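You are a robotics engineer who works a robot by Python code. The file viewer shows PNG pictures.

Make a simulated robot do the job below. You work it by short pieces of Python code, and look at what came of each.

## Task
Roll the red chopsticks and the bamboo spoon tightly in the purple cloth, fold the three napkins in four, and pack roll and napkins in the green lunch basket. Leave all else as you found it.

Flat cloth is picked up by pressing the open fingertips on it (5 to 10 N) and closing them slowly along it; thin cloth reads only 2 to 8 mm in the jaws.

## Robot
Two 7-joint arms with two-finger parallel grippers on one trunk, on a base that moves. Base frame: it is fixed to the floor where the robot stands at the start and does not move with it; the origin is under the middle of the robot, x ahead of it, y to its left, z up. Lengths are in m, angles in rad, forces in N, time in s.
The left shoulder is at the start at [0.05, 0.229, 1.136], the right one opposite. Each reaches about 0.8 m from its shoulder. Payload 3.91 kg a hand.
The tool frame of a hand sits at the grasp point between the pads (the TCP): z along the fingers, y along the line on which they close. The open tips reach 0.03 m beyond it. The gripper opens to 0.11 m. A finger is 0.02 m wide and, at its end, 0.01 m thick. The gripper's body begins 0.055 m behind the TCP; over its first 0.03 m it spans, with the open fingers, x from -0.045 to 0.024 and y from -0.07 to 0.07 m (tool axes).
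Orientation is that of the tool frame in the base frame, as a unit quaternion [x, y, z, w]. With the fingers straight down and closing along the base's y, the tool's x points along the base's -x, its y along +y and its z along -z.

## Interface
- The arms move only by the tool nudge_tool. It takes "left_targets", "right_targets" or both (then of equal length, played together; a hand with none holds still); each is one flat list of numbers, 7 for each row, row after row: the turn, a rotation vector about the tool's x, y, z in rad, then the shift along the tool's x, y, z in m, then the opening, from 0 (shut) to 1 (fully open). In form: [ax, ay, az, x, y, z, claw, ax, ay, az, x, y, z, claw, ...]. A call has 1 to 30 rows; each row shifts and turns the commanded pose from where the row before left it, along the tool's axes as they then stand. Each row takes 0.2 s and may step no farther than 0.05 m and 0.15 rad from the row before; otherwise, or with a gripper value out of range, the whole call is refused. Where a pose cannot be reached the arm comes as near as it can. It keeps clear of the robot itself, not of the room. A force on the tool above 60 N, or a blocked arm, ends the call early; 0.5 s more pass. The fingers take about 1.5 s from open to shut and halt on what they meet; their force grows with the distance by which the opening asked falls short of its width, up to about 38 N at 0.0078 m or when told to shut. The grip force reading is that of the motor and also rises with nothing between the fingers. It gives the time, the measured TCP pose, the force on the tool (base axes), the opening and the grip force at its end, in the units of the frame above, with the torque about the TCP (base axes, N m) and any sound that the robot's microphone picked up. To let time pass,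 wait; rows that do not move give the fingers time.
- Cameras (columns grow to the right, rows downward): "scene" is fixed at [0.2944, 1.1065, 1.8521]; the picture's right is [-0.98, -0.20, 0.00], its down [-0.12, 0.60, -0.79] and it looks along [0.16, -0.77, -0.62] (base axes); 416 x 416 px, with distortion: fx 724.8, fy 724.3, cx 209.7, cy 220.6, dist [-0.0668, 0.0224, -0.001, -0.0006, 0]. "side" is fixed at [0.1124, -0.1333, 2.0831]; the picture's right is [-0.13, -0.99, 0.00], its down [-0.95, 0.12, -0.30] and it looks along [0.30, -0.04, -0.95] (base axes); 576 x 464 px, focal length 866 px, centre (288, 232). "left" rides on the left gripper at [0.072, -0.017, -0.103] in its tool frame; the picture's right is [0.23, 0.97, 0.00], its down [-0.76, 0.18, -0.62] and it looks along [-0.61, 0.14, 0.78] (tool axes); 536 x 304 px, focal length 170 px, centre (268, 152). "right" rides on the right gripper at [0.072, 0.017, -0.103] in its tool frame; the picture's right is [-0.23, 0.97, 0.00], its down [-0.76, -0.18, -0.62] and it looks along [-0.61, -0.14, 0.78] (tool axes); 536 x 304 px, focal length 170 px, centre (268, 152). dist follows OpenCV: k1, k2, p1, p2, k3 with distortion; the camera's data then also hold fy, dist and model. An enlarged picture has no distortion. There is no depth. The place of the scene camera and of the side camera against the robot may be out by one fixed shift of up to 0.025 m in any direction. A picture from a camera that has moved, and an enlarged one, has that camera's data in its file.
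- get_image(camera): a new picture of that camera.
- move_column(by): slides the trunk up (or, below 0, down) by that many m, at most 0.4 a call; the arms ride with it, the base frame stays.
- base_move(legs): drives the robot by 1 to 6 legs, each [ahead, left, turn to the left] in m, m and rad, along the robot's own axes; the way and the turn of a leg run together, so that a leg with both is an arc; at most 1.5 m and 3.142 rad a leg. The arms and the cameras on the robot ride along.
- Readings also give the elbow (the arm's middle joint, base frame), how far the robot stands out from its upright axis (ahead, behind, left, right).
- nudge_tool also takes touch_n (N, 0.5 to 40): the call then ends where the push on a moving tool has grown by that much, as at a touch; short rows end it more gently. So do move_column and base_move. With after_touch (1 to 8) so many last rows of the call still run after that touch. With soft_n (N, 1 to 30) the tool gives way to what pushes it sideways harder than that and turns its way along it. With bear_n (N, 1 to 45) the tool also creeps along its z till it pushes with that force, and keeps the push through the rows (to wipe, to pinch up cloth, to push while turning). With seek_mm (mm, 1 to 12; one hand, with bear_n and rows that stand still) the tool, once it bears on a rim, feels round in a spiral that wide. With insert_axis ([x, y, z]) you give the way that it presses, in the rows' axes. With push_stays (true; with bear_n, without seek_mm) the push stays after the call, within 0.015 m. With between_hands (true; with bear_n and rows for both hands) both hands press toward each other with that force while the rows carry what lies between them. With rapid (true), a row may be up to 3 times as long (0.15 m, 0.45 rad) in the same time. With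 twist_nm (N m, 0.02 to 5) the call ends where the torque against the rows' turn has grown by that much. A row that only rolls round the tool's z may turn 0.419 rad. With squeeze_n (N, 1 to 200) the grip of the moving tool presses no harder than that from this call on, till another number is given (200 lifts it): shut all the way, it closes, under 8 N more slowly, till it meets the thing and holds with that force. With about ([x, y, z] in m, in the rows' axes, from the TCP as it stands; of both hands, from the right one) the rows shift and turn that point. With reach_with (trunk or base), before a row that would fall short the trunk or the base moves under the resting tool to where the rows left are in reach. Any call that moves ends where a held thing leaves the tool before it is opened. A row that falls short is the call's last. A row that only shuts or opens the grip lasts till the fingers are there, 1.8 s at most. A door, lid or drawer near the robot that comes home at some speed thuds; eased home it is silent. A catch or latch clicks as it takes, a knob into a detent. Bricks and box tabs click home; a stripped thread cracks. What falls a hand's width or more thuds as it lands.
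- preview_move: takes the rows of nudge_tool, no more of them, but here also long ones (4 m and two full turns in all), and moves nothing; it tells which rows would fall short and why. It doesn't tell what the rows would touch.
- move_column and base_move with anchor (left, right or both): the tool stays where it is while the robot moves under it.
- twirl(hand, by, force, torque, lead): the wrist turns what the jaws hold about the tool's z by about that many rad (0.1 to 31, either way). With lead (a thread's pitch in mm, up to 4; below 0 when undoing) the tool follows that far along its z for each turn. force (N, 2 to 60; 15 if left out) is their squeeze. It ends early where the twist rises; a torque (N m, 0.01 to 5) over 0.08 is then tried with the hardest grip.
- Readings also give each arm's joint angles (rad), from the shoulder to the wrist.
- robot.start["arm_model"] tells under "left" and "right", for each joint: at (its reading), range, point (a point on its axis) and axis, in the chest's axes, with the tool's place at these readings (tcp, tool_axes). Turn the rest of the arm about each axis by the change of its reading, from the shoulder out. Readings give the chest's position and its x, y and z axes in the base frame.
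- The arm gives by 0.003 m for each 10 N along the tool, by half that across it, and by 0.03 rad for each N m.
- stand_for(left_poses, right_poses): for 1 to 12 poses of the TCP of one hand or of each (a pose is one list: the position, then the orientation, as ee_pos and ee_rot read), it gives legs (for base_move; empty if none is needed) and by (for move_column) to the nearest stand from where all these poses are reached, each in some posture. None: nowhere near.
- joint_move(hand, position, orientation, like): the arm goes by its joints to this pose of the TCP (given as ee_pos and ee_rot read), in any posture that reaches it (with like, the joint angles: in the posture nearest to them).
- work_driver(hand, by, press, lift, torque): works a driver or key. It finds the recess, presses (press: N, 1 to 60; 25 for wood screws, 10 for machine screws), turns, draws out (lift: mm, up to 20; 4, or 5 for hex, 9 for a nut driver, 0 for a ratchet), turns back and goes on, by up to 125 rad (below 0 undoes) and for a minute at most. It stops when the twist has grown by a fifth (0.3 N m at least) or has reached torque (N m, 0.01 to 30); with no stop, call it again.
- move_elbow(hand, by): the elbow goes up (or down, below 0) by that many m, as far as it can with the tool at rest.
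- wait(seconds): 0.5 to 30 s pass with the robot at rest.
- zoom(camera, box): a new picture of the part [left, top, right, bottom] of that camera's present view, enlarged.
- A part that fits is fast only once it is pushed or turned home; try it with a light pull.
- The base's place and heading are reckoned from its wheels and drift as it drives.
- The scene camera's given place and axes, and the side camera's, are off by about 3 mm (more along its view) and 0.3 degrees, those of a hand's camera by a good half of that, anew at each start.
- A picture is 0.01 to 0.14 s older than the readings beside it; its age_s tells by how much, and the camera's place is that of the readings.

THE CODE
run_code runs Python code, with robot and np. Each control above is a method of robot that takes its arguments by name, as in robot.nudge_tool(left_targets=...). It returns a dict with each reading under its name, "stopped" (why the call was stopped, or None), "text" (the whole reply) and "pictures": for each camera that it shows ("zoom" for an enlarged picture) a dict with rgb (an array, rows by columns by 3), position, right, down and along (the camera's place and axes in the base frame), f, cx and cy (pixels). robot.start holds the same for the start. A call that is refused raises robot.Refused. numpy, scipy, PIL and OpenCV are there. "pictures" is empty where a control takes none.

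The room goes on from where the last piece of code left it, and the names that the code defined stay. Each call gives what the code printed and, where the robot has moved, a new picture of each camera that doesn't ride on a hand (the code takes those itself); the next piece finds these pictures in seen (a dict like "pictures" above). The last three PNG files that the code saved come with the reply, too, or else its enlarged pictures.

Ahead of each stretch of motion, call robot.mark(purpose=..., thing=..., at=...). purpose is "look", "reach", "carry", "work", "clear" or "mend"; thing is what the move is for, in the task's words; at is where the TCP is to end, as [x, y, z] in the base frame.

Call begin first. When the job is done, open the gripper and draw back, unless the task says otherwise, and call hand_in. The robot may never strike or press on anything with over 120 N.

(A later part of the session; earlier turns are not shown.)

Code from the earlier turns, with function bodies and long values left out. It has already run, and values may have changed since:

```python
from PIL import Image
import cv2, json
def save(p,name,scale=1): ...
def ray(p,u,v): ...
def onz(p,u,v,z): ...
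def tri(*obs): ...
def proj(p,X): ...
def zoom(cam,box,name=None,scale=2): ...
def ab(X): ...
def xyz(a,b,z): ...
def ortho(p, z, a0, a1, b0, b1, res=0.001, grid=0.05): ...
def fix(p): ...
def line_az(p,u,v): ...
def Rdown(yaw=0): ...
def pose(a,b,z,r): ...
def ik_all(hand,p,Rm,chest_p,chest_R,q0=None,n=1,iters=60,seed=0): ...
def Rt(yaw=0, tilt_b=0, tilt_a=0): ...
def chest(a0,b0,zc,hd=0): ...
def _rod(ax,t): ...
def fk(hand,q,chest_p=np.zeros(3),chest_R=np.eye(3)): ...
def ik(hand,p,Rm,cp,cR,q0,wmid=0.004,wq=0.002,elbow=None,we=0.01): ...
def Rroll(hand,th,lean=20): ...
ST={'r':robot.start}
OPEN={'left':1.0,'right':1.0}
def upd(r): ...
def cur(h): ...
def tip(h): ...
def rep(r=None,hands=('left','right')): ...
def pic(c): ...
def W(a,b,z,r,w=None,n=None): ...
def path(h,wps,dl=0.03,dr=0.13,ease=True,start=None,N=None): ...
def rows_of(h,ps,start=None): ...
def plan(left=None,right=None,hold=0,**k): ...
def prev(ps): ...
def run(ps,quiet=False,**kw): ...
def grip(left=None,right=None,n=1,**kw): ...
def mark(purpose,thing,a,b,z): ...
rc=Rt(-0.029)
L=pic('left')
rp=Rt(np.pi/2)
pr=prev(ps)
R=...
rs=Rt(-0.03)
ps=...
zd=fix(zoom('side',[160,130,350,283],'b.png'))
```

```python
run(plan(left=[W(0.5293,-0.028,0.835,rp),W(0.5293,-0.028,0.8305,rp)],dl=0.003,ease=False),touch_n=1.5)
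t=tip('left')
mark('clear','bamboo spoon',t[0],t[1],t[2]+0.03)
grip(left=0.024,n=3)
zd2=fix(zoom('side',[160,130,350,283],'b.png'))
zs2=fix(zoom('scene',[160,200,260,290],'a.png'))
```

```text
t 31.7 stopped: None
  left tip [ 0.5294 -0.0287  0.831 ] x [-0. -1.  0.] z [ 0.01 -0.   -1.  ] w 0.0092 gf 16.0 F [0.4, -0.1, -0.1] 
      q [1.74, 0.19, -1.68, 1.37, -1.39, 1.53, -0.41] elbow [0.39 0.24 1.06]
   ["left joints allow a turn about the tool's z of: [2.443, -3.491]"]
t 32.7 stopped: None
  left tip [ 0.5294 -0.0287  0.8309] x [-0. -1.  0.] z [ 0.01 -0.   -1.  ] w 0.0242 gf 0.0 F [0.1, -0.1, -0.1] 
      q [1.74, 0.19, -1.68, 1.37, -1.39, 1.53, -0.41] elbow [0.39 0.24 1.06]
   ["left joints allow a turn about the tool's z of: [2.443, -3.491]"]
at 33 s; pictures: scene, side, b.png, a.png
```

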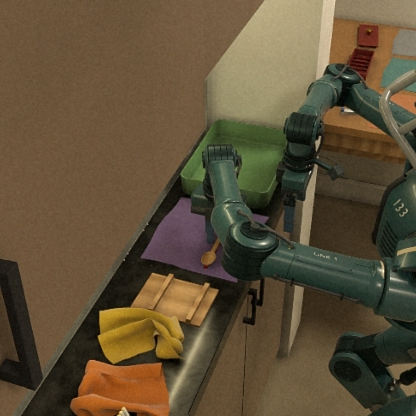

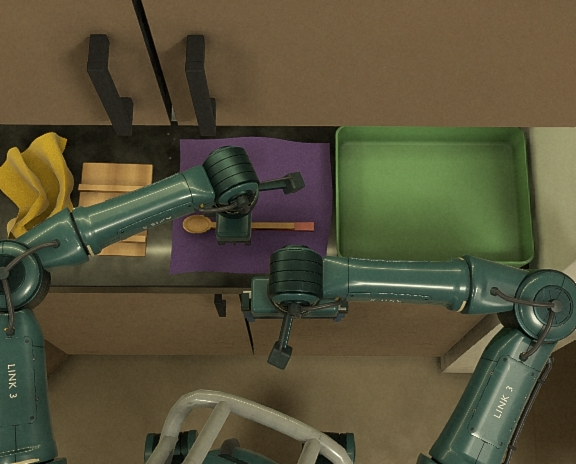

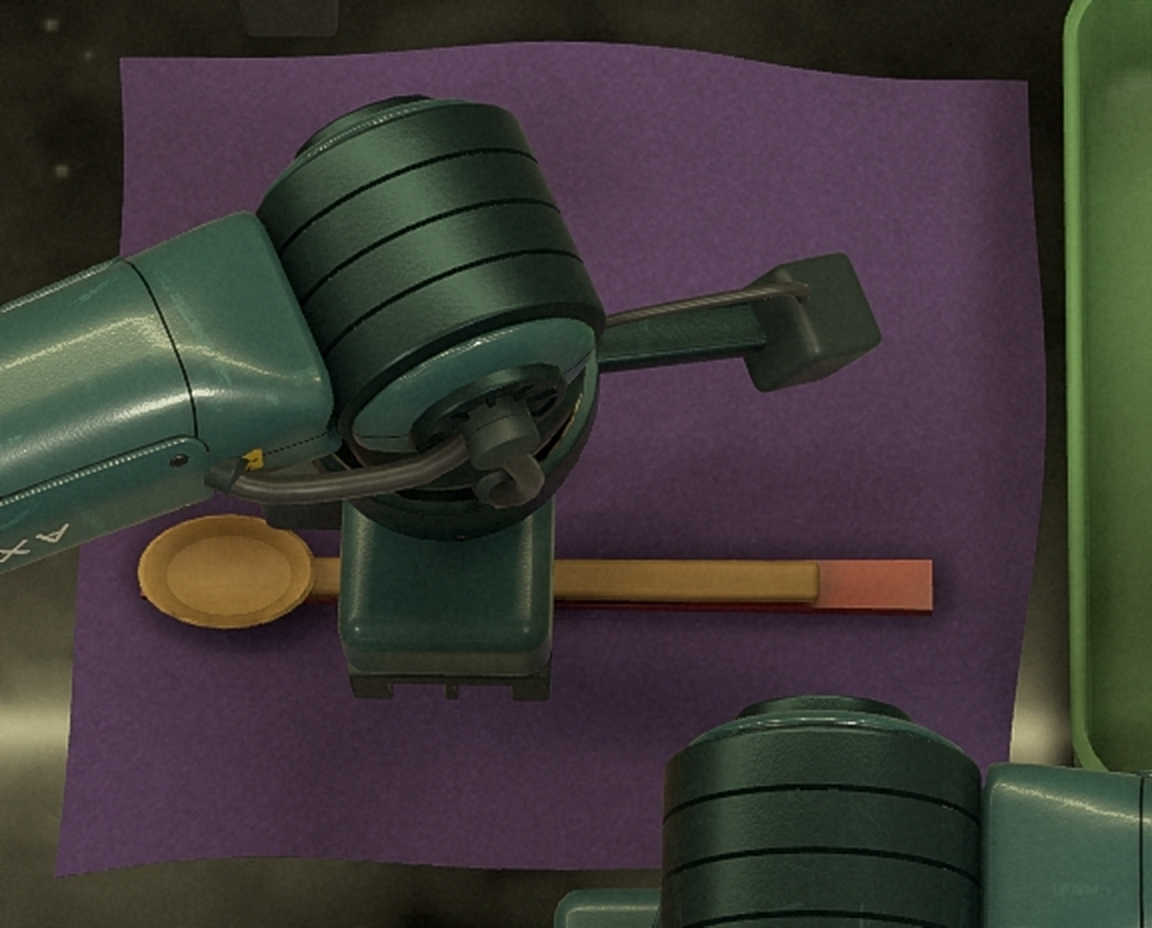

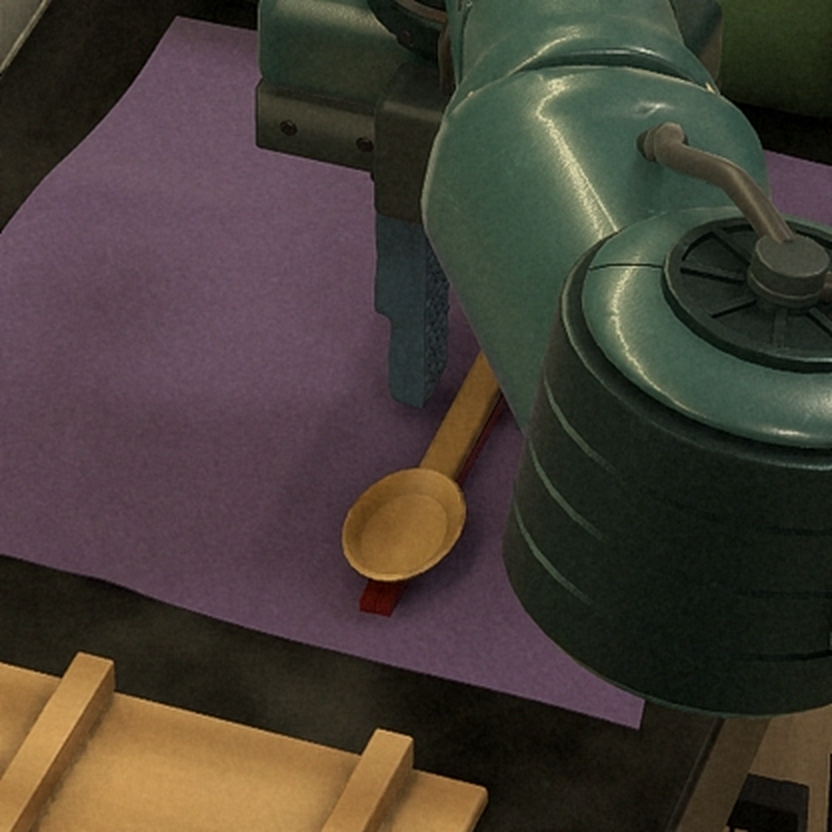

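```python
print('edge',[ab(onz(zd2,u/2,v/2,0.826)).round(4)[:2] for u,v in [(55,877),(170,862),(280,857),(560,869),(655,869)]])
print('basket wall',[ab(onz(zd2,u/2,v/2,0.888)).round(4)[:2] for u,v in [(1064,100),(1072,700)]])
print('cam box',ab(onz(zd2,880/2,335/2,0.975)).round(3))
print('near right corner',ab(onz(R,491/2,301/2,0.826)).round(4),ab(onz(R,859/2,242/2,0.826)).round(4),ab(onz(R,560/2,296/2,0.826)).round(4))
rl=Rroll('left',0,14);rr=Rroll('right',0,10)
ps=plan(left=[W(0.529,-0.0287,0.86,rp,0.024,n=2),W(0.505,0.025,0.875,Rroll('left',0,8),n=3),W(0.475,0.042,0.86,rl,n=4),W(0.471,0.042,0.838,rl,n=4)],
        right=[W(0.385,-0.112,0.885,Rt(-0.25),0.095,n=2),W(0.39,-0.122,0.895,Rt(-0.65),0.07,n=3),W(0.435,-0.125,0.885,Rt(-1.2,0,-0.1),0.04,n=4.5),W(0.465,-0.119,0.86,rr,0.024,n=3),W(0.470,-0.118,0.838,rr,0.024,n=1.5)])
pr=prev(ps)
```

```text
edge [array([0.4546, 0.0758]), array([0.4585, 0.0473]), array([0.4597, 0.02  ]), array([ 0.4567, -0.0497]), array([ 0.4567, -0.0734])]
basket wall [array([ 0.6371, -0.1748]), array([ 0.4822, -0.1742])]
cam box [ 0.543 -0.127  0.975]
near right corner [ 0.4458 -0.1563  0.826 ] [0.4534 0.0752 0.826 ] [ 0.4524 -0.1091  0.826 ]
preview [16, 16] every row is in reach
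at 33 s; pictures: scene, side
```

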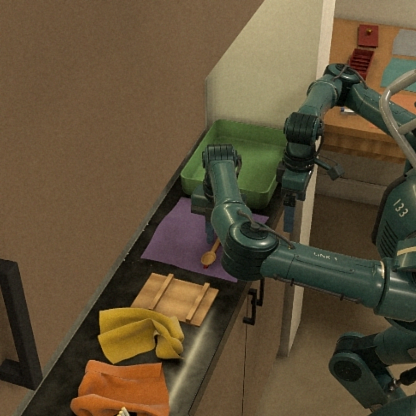

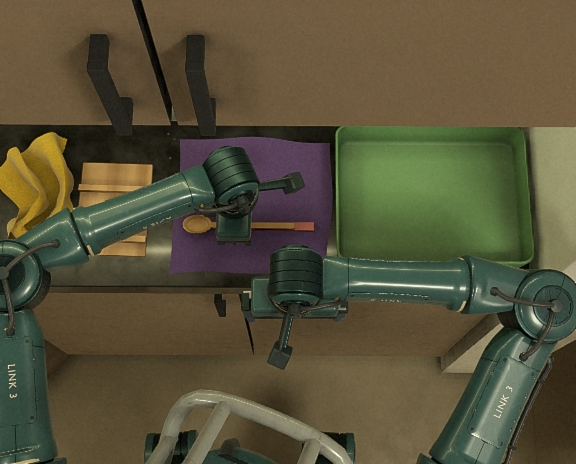

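```python
ps=plan(left=[W(0.529,-0.0287,0.86,rp,0.024,n=2),W(0.505,0.025,0.875,Rroll('left',0,8),n=3),W(0.479,0.042,0.86,rl,n=4),W(0.476,0.042,0.834,rl,n=4)],
        right=[W(0.385,-0.112,0.885,Rt(-0.25),0.095,n=2),W(0.39,-0.122,0.895,Rt(-0.65),0.07,n=3),W(0.435,-0.125,0.885,Rt(-1.2,0,-0.1),0.04,n=4),W(0.467,-0.119,0.86,rr,0.024,n=3),W(0.472,-0.118,0.834,rr,0.024,n=2)])
for h,v in ps.items():
    rw=np.array(rows_of(h,v)).reshape(-1,7);print(h,np.linalg.norm(rw[:,:3],axis=1).max(),np.linalg.norm(rw[:,3:6],axis=1).max())
def chk(ps):
    return max(max(np.linalg.norm(np.array(rows_of(h,v)).reshape(-1,7)[:,:3],axis=1).max()/0.149,np.linalg.norm(np.array(rows_of(h,v)).reshape(-1,7)[:,3:6],axis=1).max()/0.049) for h,v in ps.items())
_plan=plan
def plan(left=None,right=None,hold=0,**k):
    ps=_plan(left,right,hold,**k)
    while chk(ps)>1:
        k['N']=len(next(iter(ps.values())))-hold+1;ps=_plan(left,right,hold,**k)
    return ps
ps=plan(left=[W(0.529,-0.0287,0.86,rp,0.024,n=2),W(0.505,0.025,0.875,Rroll('left',0,8),n=3),W(0.479,0.042,0.86,rl,n=4),W(0.476,0.042,0.834,rl,n=4)],
        right=[W(0.385,-0.112,0.885,Rt(-0.25),0.095,n=2),W(0.39,-0.122,0.895,Rt(-0.65),0.07,n=3),W(0.435,-0.125,0.885,Rt(-1.2,0,-0.1),0.04,n=4),W(0.467,-0.119,0.86,rr,0.024,n=3),W(0.472,-0.118,0.834,rr,0.024,n=2)])
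mark('reach','purple cloth',0.476,0.049,0.857)
run(ps)
def hands(name='a.png',box=None):
    global L,R
    if box is None: L=pic('left');R=pic('right')
    else: L=zoom('left',box);R=zoom('right',box)
    Image.fromarray(np.vstack([cv2.resize(p['rgb'],None,fx=2,fy=2,interpolation=cv2.INTER_CUBIC) for p in(L,R)])).save(name)
hands(box=[120,20,416,190])
```

```text
left 0.04201718569615982 0.024850617088336097
right 0.13581708587975283 0.014815549868182934
t 36.2 stopped: None
  left tip [0.4763 0.0422 0.8343] x [ 0.   -0.97  0.24] z [-0.   -0.24 -0.97] w 0.0242 gf 0.1 F [0.0, 0.2, -0.2] 
      q [1.68, 0.63, -1.58, 1.83, -1.38, 1.38, -0.38] elbow [0.35 0.37 1.04]
  right tip [ 0.4719 -0.1179  0.8339] x [-0.    0.98  0.17] z [-0.    0.17 -0.98] w 0.0244 gf 0.0 F [0.1, 0.4, 0.1] 
      q [1.68, 0.65, -1.56, 1.85, -1.4, 1.46, -0.37] elbow [ 0.35 -0.43  1.03]
   ["left joints allow a turn about the tool's z of: [2.618, -3.84]", "right joints allow a turn about the tool's z of: [3.84, -2.618]"]
at 36 s; pictures: scene, side, a.png
```

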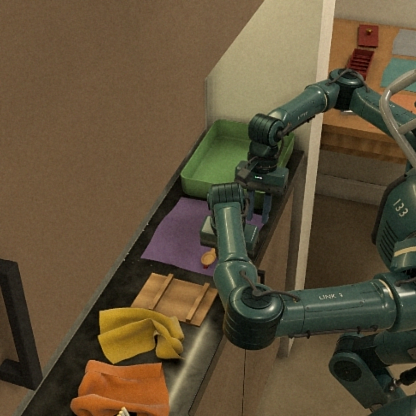

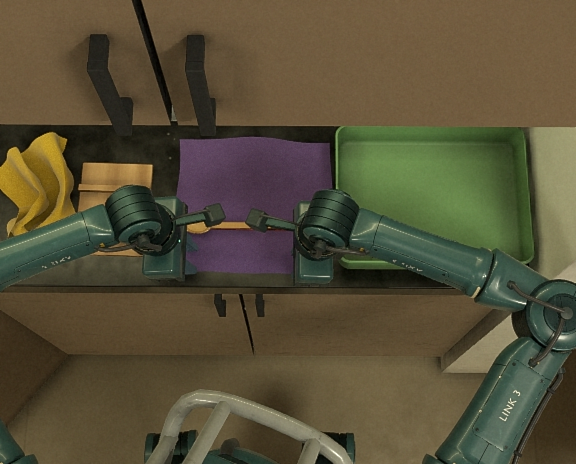

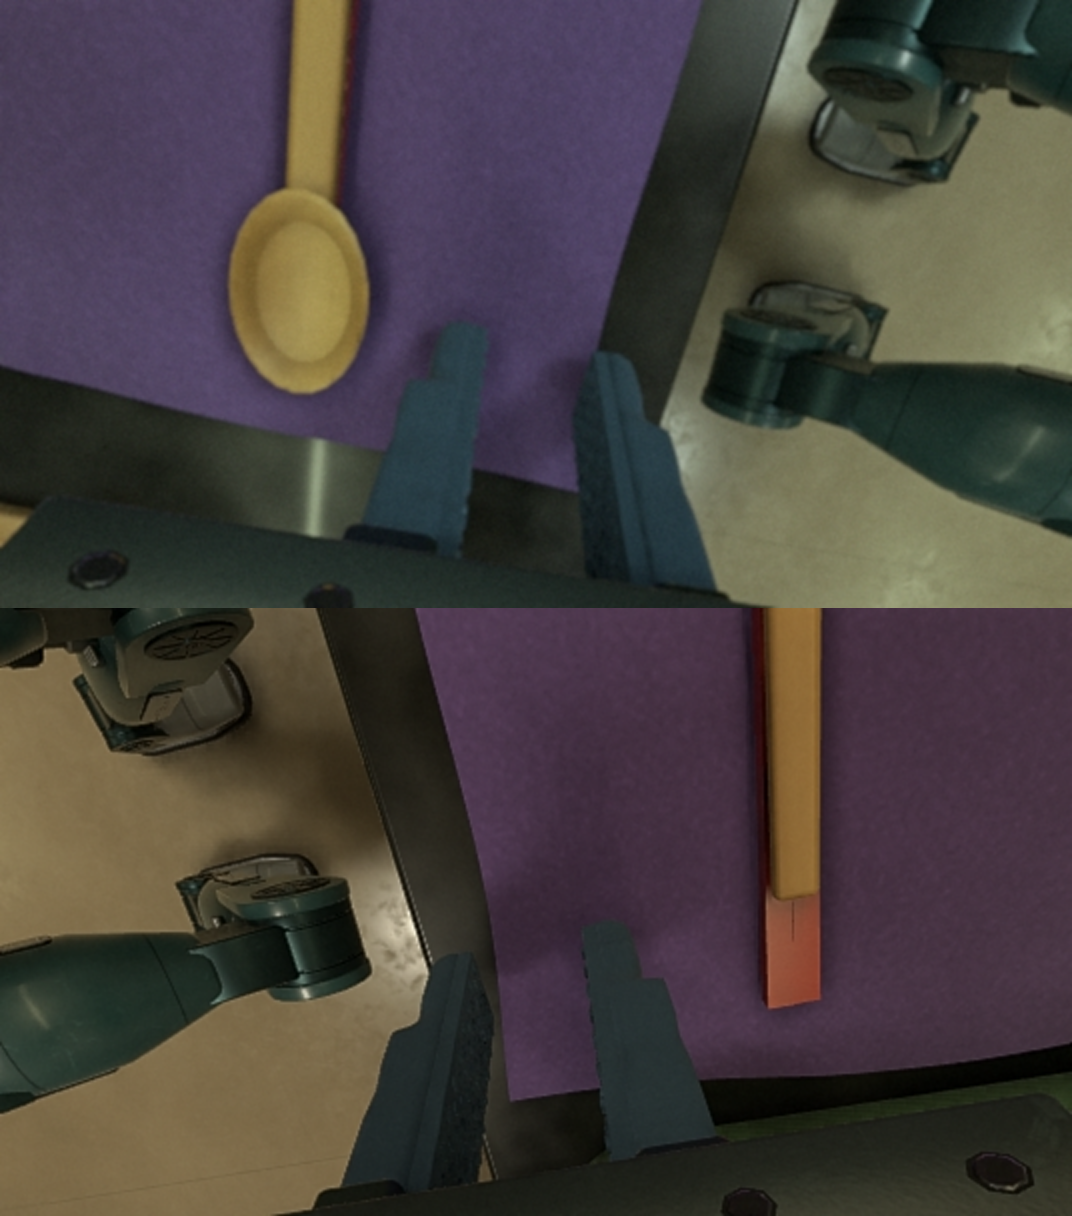

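```python
print('L edge',[ab(onz(L,u/2,v/2,0.826)).round(4)[:2] for u,v in [(600,340),(620,265),(655,160)]],'counter edge',ab(onz(L,700/2,310/2,0.824)).round(4))
print('R edge',[ab(onz(R,u/2,(v-608)/2,0.826)).round(4)[:2] for u,v in [(497,980),(510,1100),(478,860)]],'counter edge',ab(onz(R,400/2,(870-608)/2,0.824)).round(4))
print('L spoon',ab(onz(L,300/2,290/2,0.837)).round(4),'R chop end',ab(onz(R,794/2,(1003-608)/2,0.833)).round(4))
def fingpx(h,p):
    q,r=cur(h);M=r.as_matrix();w=ST['r'][h+'_grip_width']
    return [(proj(p,q+M@np.array([0.009,s*w/2,0.03]))*2).round().tolist() for s in(-1,1)]
print(fingpx('left',L),fingpx('right',R))
```

```text
L edge [array([0.4611, 0.0332]), array([0.4611, 0.0143]), array([ 0.4596, -0.0096])] counter edge [0.4372 0.0206 0.824 ]
R edge [array([ 0.4599, -0.1181]), array([ 0.4545, -0.1545]), array([ 0.4629, -0.088 ])] counter edge [ 0.4431 -0.0864  0.824 ]
L spoon [0.5333 0.0345 0.837 ] R chop end [ 0.5329 -0.1371  0.833 ]
[[[496.0, 327.0]], [[594.0, 348.0]]] [[[483.0, 351.0]], [[582.0, 329.0]]]
at 36 s; pictures: none, as the robot has not moved
```

```python
mark('work','purple cloth',0.479,0.049,0.857)
run(plan(left=[W(0.479,0.042,0.8295,rl)],right=[W(0.479,-0.118,0.8295,rr)],dl=0.004,ease=False))
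def pinch(ws,force=6,n=8,sq=15,pre=5):
    t={}
    for h,w in ws.items():
        t[h+'_targets']=[0,0,0,0,0,0,w/0.11]*pre
    r=upd(robot.nudge_tool(**t,bear_n=force,squeeze_n=sq));rep(r,tuple(ws))
    return r
r=pinch({'left':0.024,'right':0.024})
hands(box=[170,70,366,181])
```

```text
t 37.1 stopped: None
  left tip [0.4787 0.0422 0.8292] x [ 0.   -0.97  0.24] z [-0.   -0.24 -0.97] w 0.0242 gf 0.0 F [-0.6, -0.1, 0.6] 
      q [1.67, 0.63, -1.58, 1.82, -1.39, 1.37, -0.39] elbow [0.35 0.37 1.03]
  right tip [ 0.4797 -0.1178  0.8295] x [0.   0.98 0.17] z [-0.    0.17 -0.98] w 0.0244 gf 0.0 F [0.6, 0.4, -0.2] 
      q [1.68, 0.64, -1.58, 1.82, -1.41, 1.44, -0.38] elbow [ 0.35 -0.43  1.04]
   ["left joints allow a turn about the tool's z of: [2.618, -3.491]", "right joints allow a turn about the tool's z of: [3.84, -2.618]"]
t 38.5 stopped: None
  left tip [0.4789 0.041  0.829 ] x [ 0.   -0.97  0.24] z [-0.   -0.24 -0.97] w 0.0242 gf 0.0 F [-0.1, 1.2, 6.3] 
      q [1.67, 0.62, -1.58, 1.82, -1.39, 1.37, -0.39] elbow [0.35 0.36 1.03]
  right tip [ 0.4791 -0.1156  0.8195] x [0.   0.99 0.17] z [ 0.    0.17 -0.99] w 0.0242 gf 0.0 F [0.8, -0.6, 4.2] 
      q [1.66, 0.63, -1.59, 1.83, -1.43, 1.42, -0.38] elbow [ 0.35 -0.43  1.03]
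   ["left joints allow a turn about the tool's z of: [2.618, -3.84]", "right joints allow a turn about the tool's z of: [3.316, -2.618]"]
at 38 s; pictures: scene, side, a.png
```

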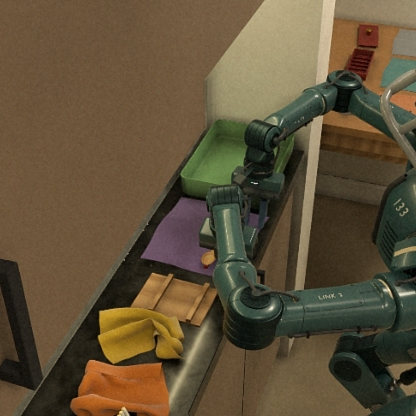

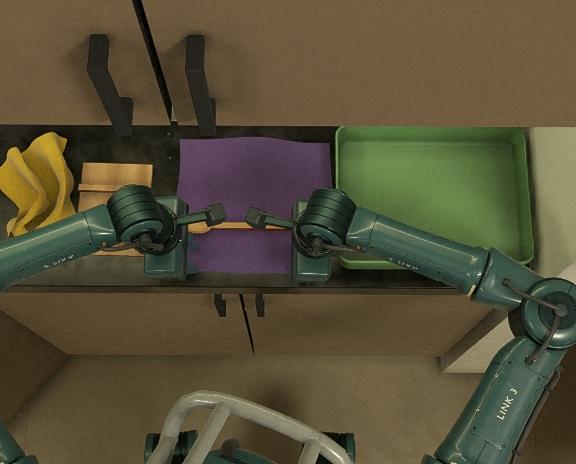

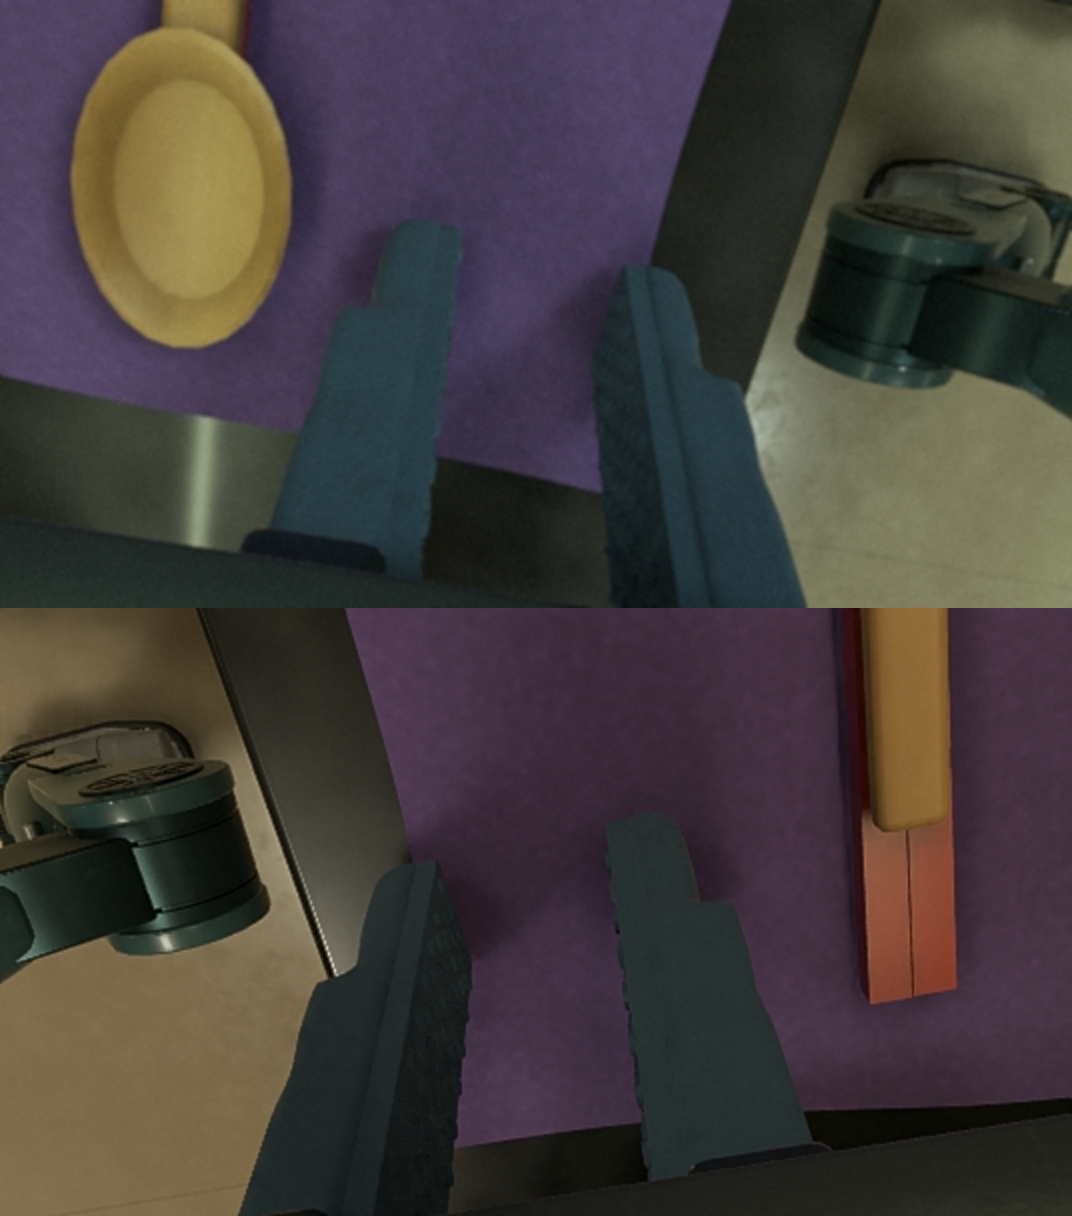

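```python
def close_on(ws,force=6,n=7,sq=15,pre=2,shift=None):
    t={}
    for h,w in ws.items():
        sy=0 if not shift else shift.get(h,0)/n
        t[h+'_targets']=[0,0,0,0,0,0,w/0.11]*pre+[x for i in range(n) for x in [0,0,0,0,sy,0,w/0.11*(1-(i+1)/n)]]+[0,0,0,0,0,0,0]*3
        OPEN[h]=0
    r=upd(robot.nudge_tool(**t,bear_n=force,squeeze_n=sq));rep(r,tuple(ws))
    return r
r=close_on({'left':0.024,'right':0.024})
hands(box=[140,50,396,195])
zd2=fix(zoom('side',[160,130,350,290],'b.png'))
```

```text
t 47.3 stopped: None
  left tip [0.4785 0.0403 0.829 ] x [ 0.   -0.97  0.24] z [ 0.   -0.24 -0.97] w 0.002 gf 15.5 F [0.3, 0.7, 6.7] 
      q [1.67, 0.62, -1.58, 1.82, -1.39, 1.37, -0.39] elbow [0.35 0.37 1.03]
  right tip [ 0.4789 -0.1149  0.8196] x [0.   0.98 0.18] z [ 0.01  0.18 -0.98] w 0.002 gf 15.9 F [-0.5, -0.5, 8.1] 
      q [1.66, 0.64, -1.59, 1.83, -1.44, 1.42, -0.37] elbow [ 0.35 -0.43  1.03]
   ["left joints allow a turn about the tool's z of: [2.618, -3.84]", "right joints allow a turn about the tool's z of: [3.316, -2.618]"]
at 47 s; pictures: scene, side, a.png, b.png
```

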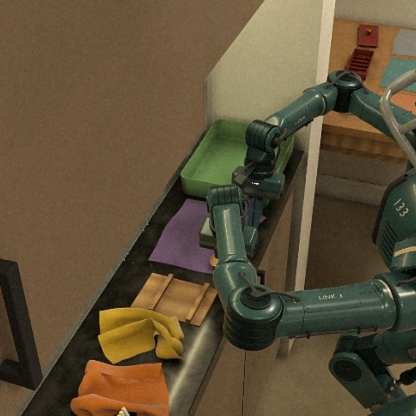

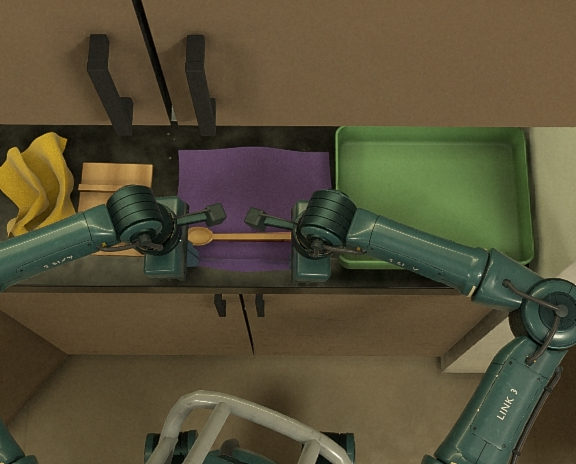

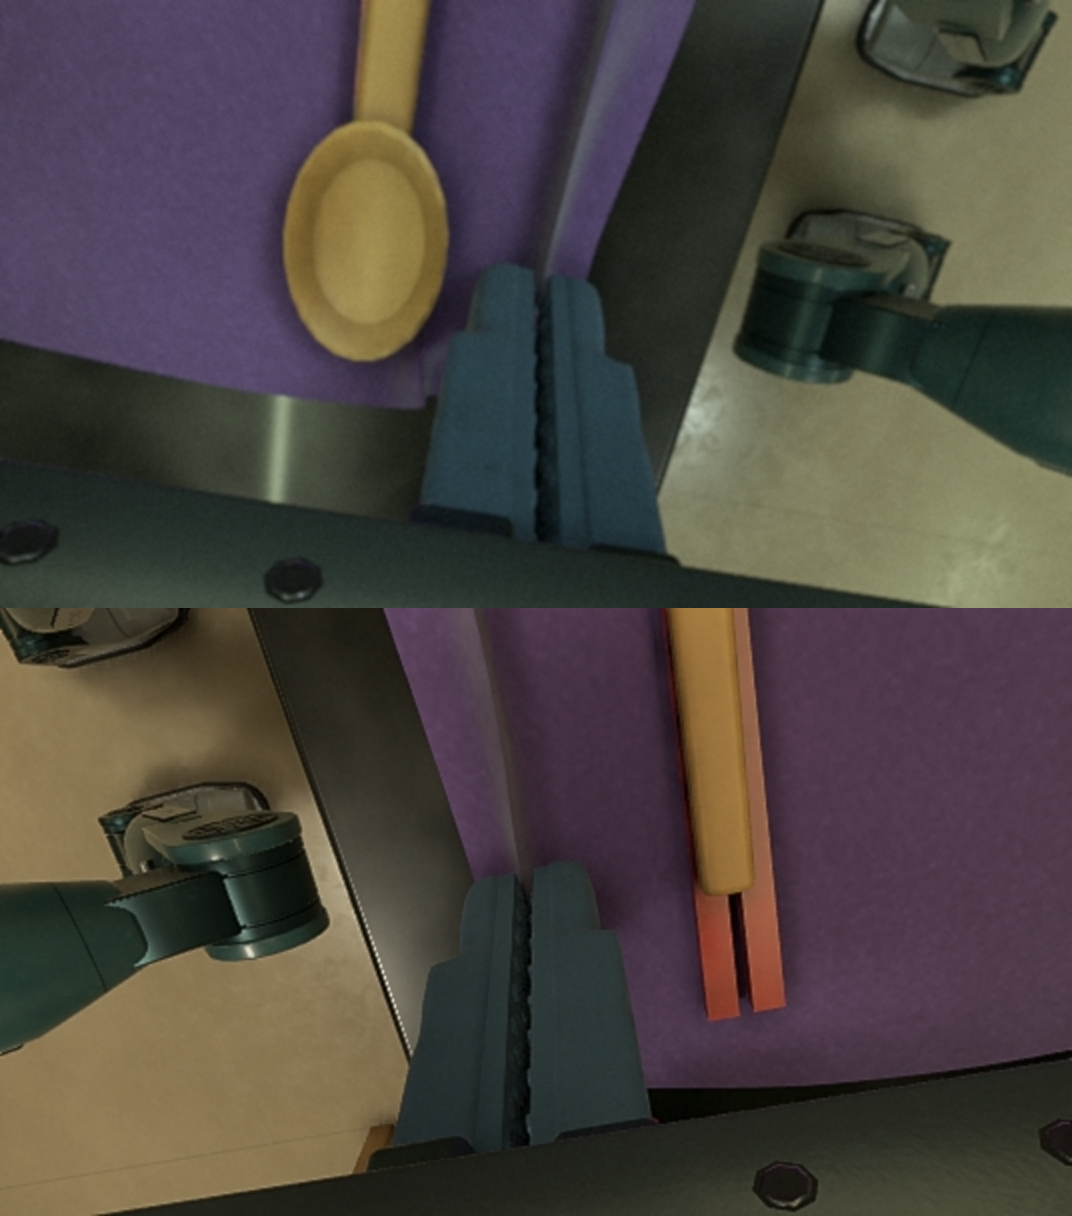

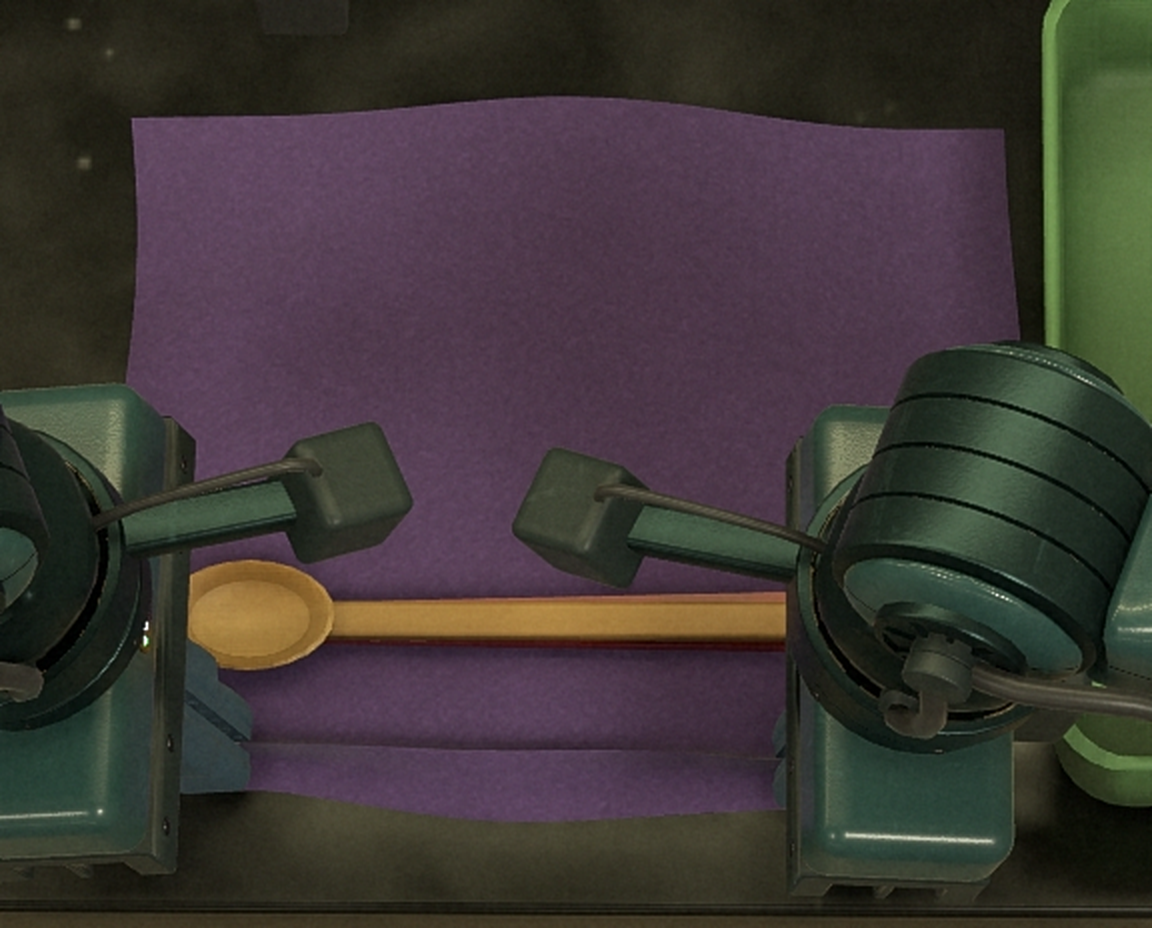

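```python
ZT={'left':0.8262,'right':0.8175}
uL=ab(onz(L,366/2,240/2,ZT['left']+0.011));uR=ab(onz(R,726/2,(880-608)/2,ZT['right']+0.012))
print(uL,uR,ab(onz(R,745/2,(1014-608)/2,ZT['right']+0.007)))
_cur=cur
def cmd(h):
    p,r=cur(h);F=np.array(ST['r'][h+'_wrist_force']);z=r.as_matrix()[:,2]
    if np.linalg.norm(F)>2.5:
        Fz=(F@z)*z;p=p-0.0003*Fz-0.00015*(F-Fz)
    return p,r
def rows_of(h,ps,start=None):
    p,r=start or cmd(h);out=[]
    for q,s,w in ps:
        out+=list((r.inv()*s).as_rotvec())+list(r.inv().apply(q-p))+[float(np.clip(w/0.11,0,1))];p,r=q,s
    return [float(x) for x in out]
aL,aR=uL[0],uR[0];zl_,zr_=ZT['left'],ZT['right']
ps=plan(left=[W(0.480,0.0403,zl_+0.014,Rroll('left',3,14),n=2),W(aL-0.020,0.0403,zl_+0.027,Rroll('left',14,14),n=2),W(aL-0.008,0.0403,zl_+0.029,Rroll('left',24,14),n=2),W(aL+0.001,0.0403,zl_+0.025,Rroll('left',30,14),n=2)],
        right=[W(0.481,-0.1149,zr_+0.014,Rroll('right',3,10),n=2),W(aR-0.018,-0.1149,zr_+0.027,Rroll('right',14,10),n=2),W(aR-0.003,-0.1149,zr_+0.027,Rroll('right',24,10),n=2),W(aR+0.009,-0.1149,zr_+0.021,Rroll('right',30,10),n=2)])
pr=prev(ps)
if 'every row is in reach' in pr['text']:
    mark('work','purple cloth',aL+0.016,0.047,zl_+0.05)
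    run(ps)
    hands(box=[120,20,416,190])
    zd2=fix(zoom('side',[160,130,350,290],'b.png'))
    zs2=fix(zoom('scene',[160,190,280,300],'c.png'))
```

```text
[0.51412919 0.03213752 0.8372    ] [ 0.51645931 -0.11166446  0.8295    ] [ 0.51824943 -0.14389601  0.8245    ]
preview [10, 10] every row is in reach
t 49.8 stopped: None
  left tip [0.5154 0.0413 0.8496] x [ 0.12 -0.97  0.21] z [-0.48 -0.24 -0.84] w 0.002 gf 16.2 F [0.0, 0.2, 1.1] 
      q [1.61, 0.33, -1.54, 1.07, -1.01, 1.81, -0.68] elbow [0.39 0.28 1.02]
  right tip [ 0.5252 -0.1155  0.837 ] x [0.09 0.98 0.15] z [-0.5   0.17 -0.85] w 0.002 gf 15.8 F [0.5, 0.7, -0.1] 
      q [1.6, 0.3, -1.56, 0.99, -1.06, 1.87, -0.75] elbow [ 0.39 -0.33  1.01]
   ["left joints allow a turn about the tool's z of: [2.269, -4.014]", "right joints allow a turn about the tool's z of: [4.014, -2.269]"]
at 50 s; pictures: scene, side, a.png, b.png, c.png
```

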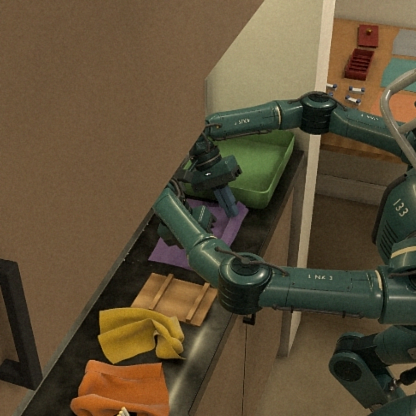

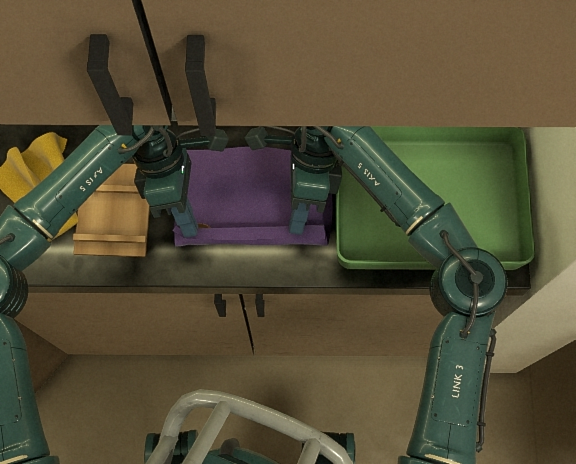

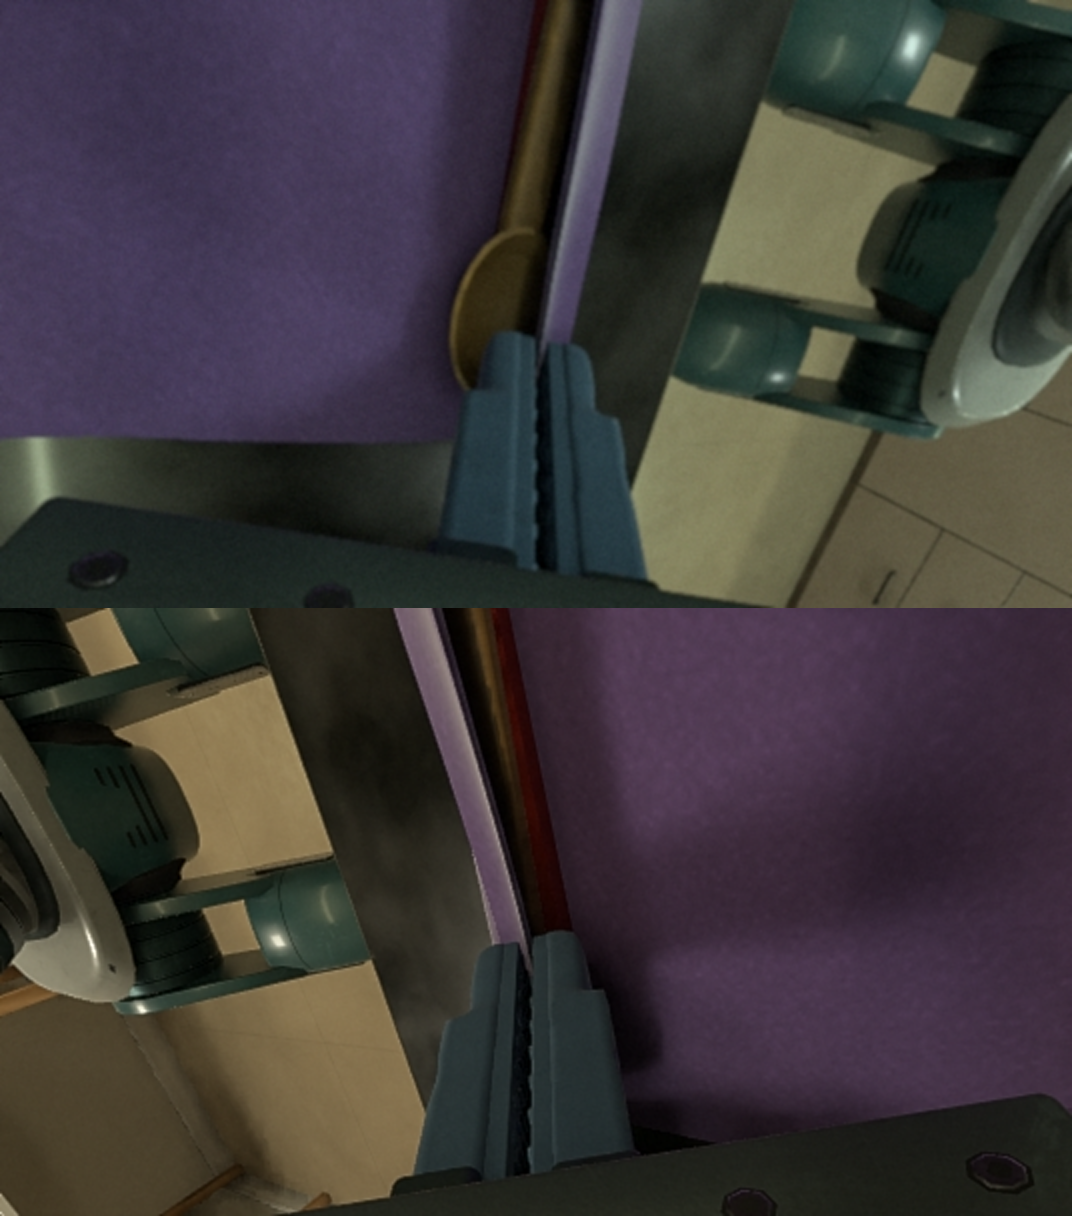

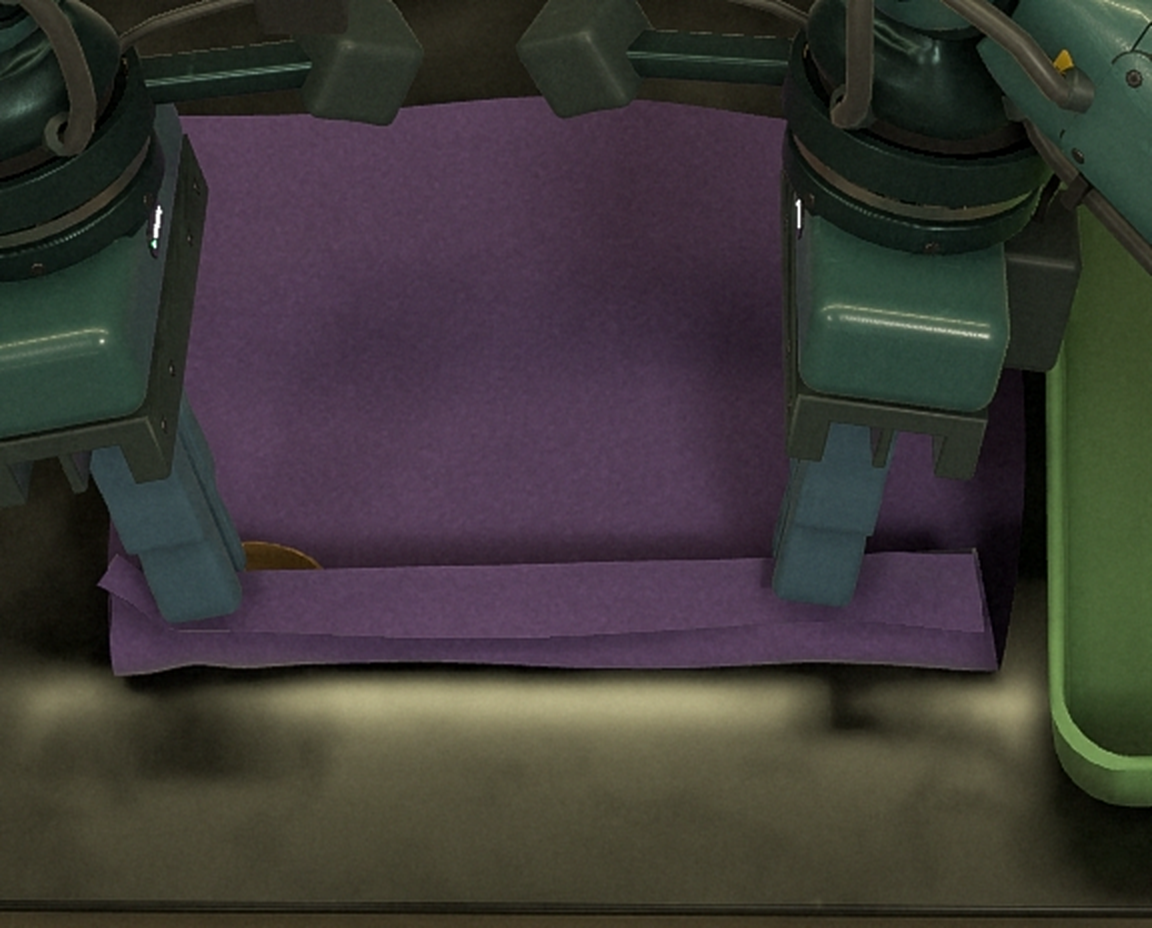

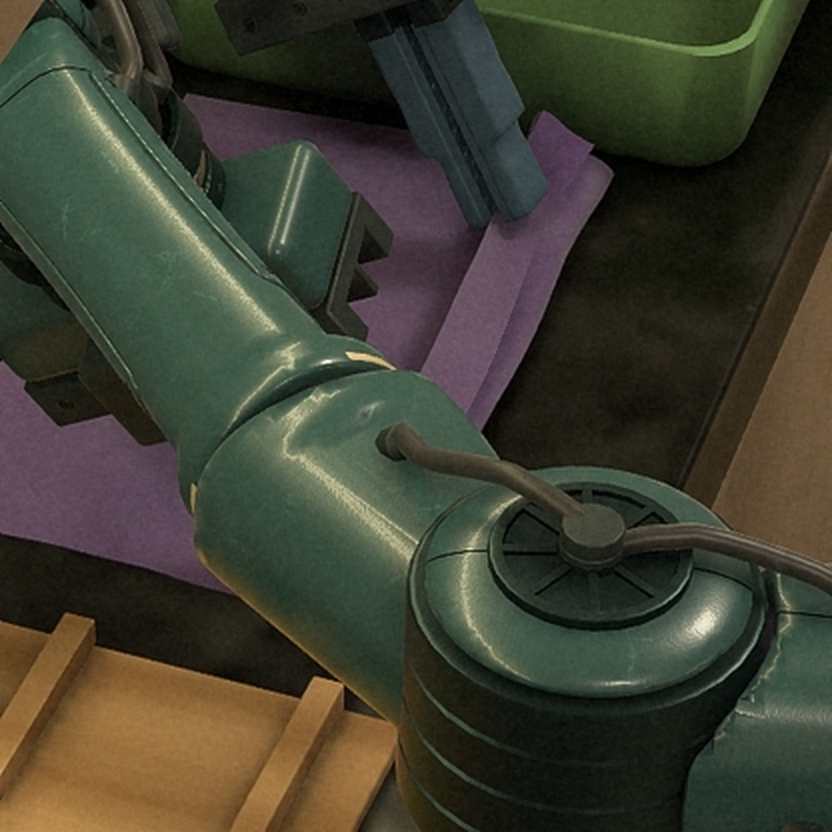

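```python
t=tip('right')
mark('reach','purple cloth',t[0]+0.01,-0.112,zr_+0.07)
run(plan(right=[W(t[0]+0.002,t[1],t[2]+0.001,Rroll('right',30,10),0.016,n=3),W(t[0]+0.012,t[1],t[2]+0.014,Rroll('right',25,10),0.02,n=2),W(t[0]+0.004,t[1]+0.003,t[2]+0.03,Rroll('right',8,13),0.04,n=3)],ease=False))
hands(box=[120,20,416,190])
zd2=fix(zoom('side',[160,130,350,290],'b.png'))
zs2=fix(zoom('scene',[160,190,280,300],'c.png'))
```

```text
t 51.9 stopped: None
  right tip [ 0.5303 -0.1128  0.8667] x [0.04 0.97 0.22] z [-0.13  0.22 -0.97] w 0.0405 gf 0.0 F [0.4, -0.2, -0.1] 
      q [1.69, 0.51, -1.52, 1.44, -1.24, 1.58, -0.59] elbow [ 0.37 -0.39  1.04]
   ["right joints allow a turn about the tool's z of: [4.014, -2.443]"]
at 52 s; pictures: scene, side, a.png, b.png, c.png
```

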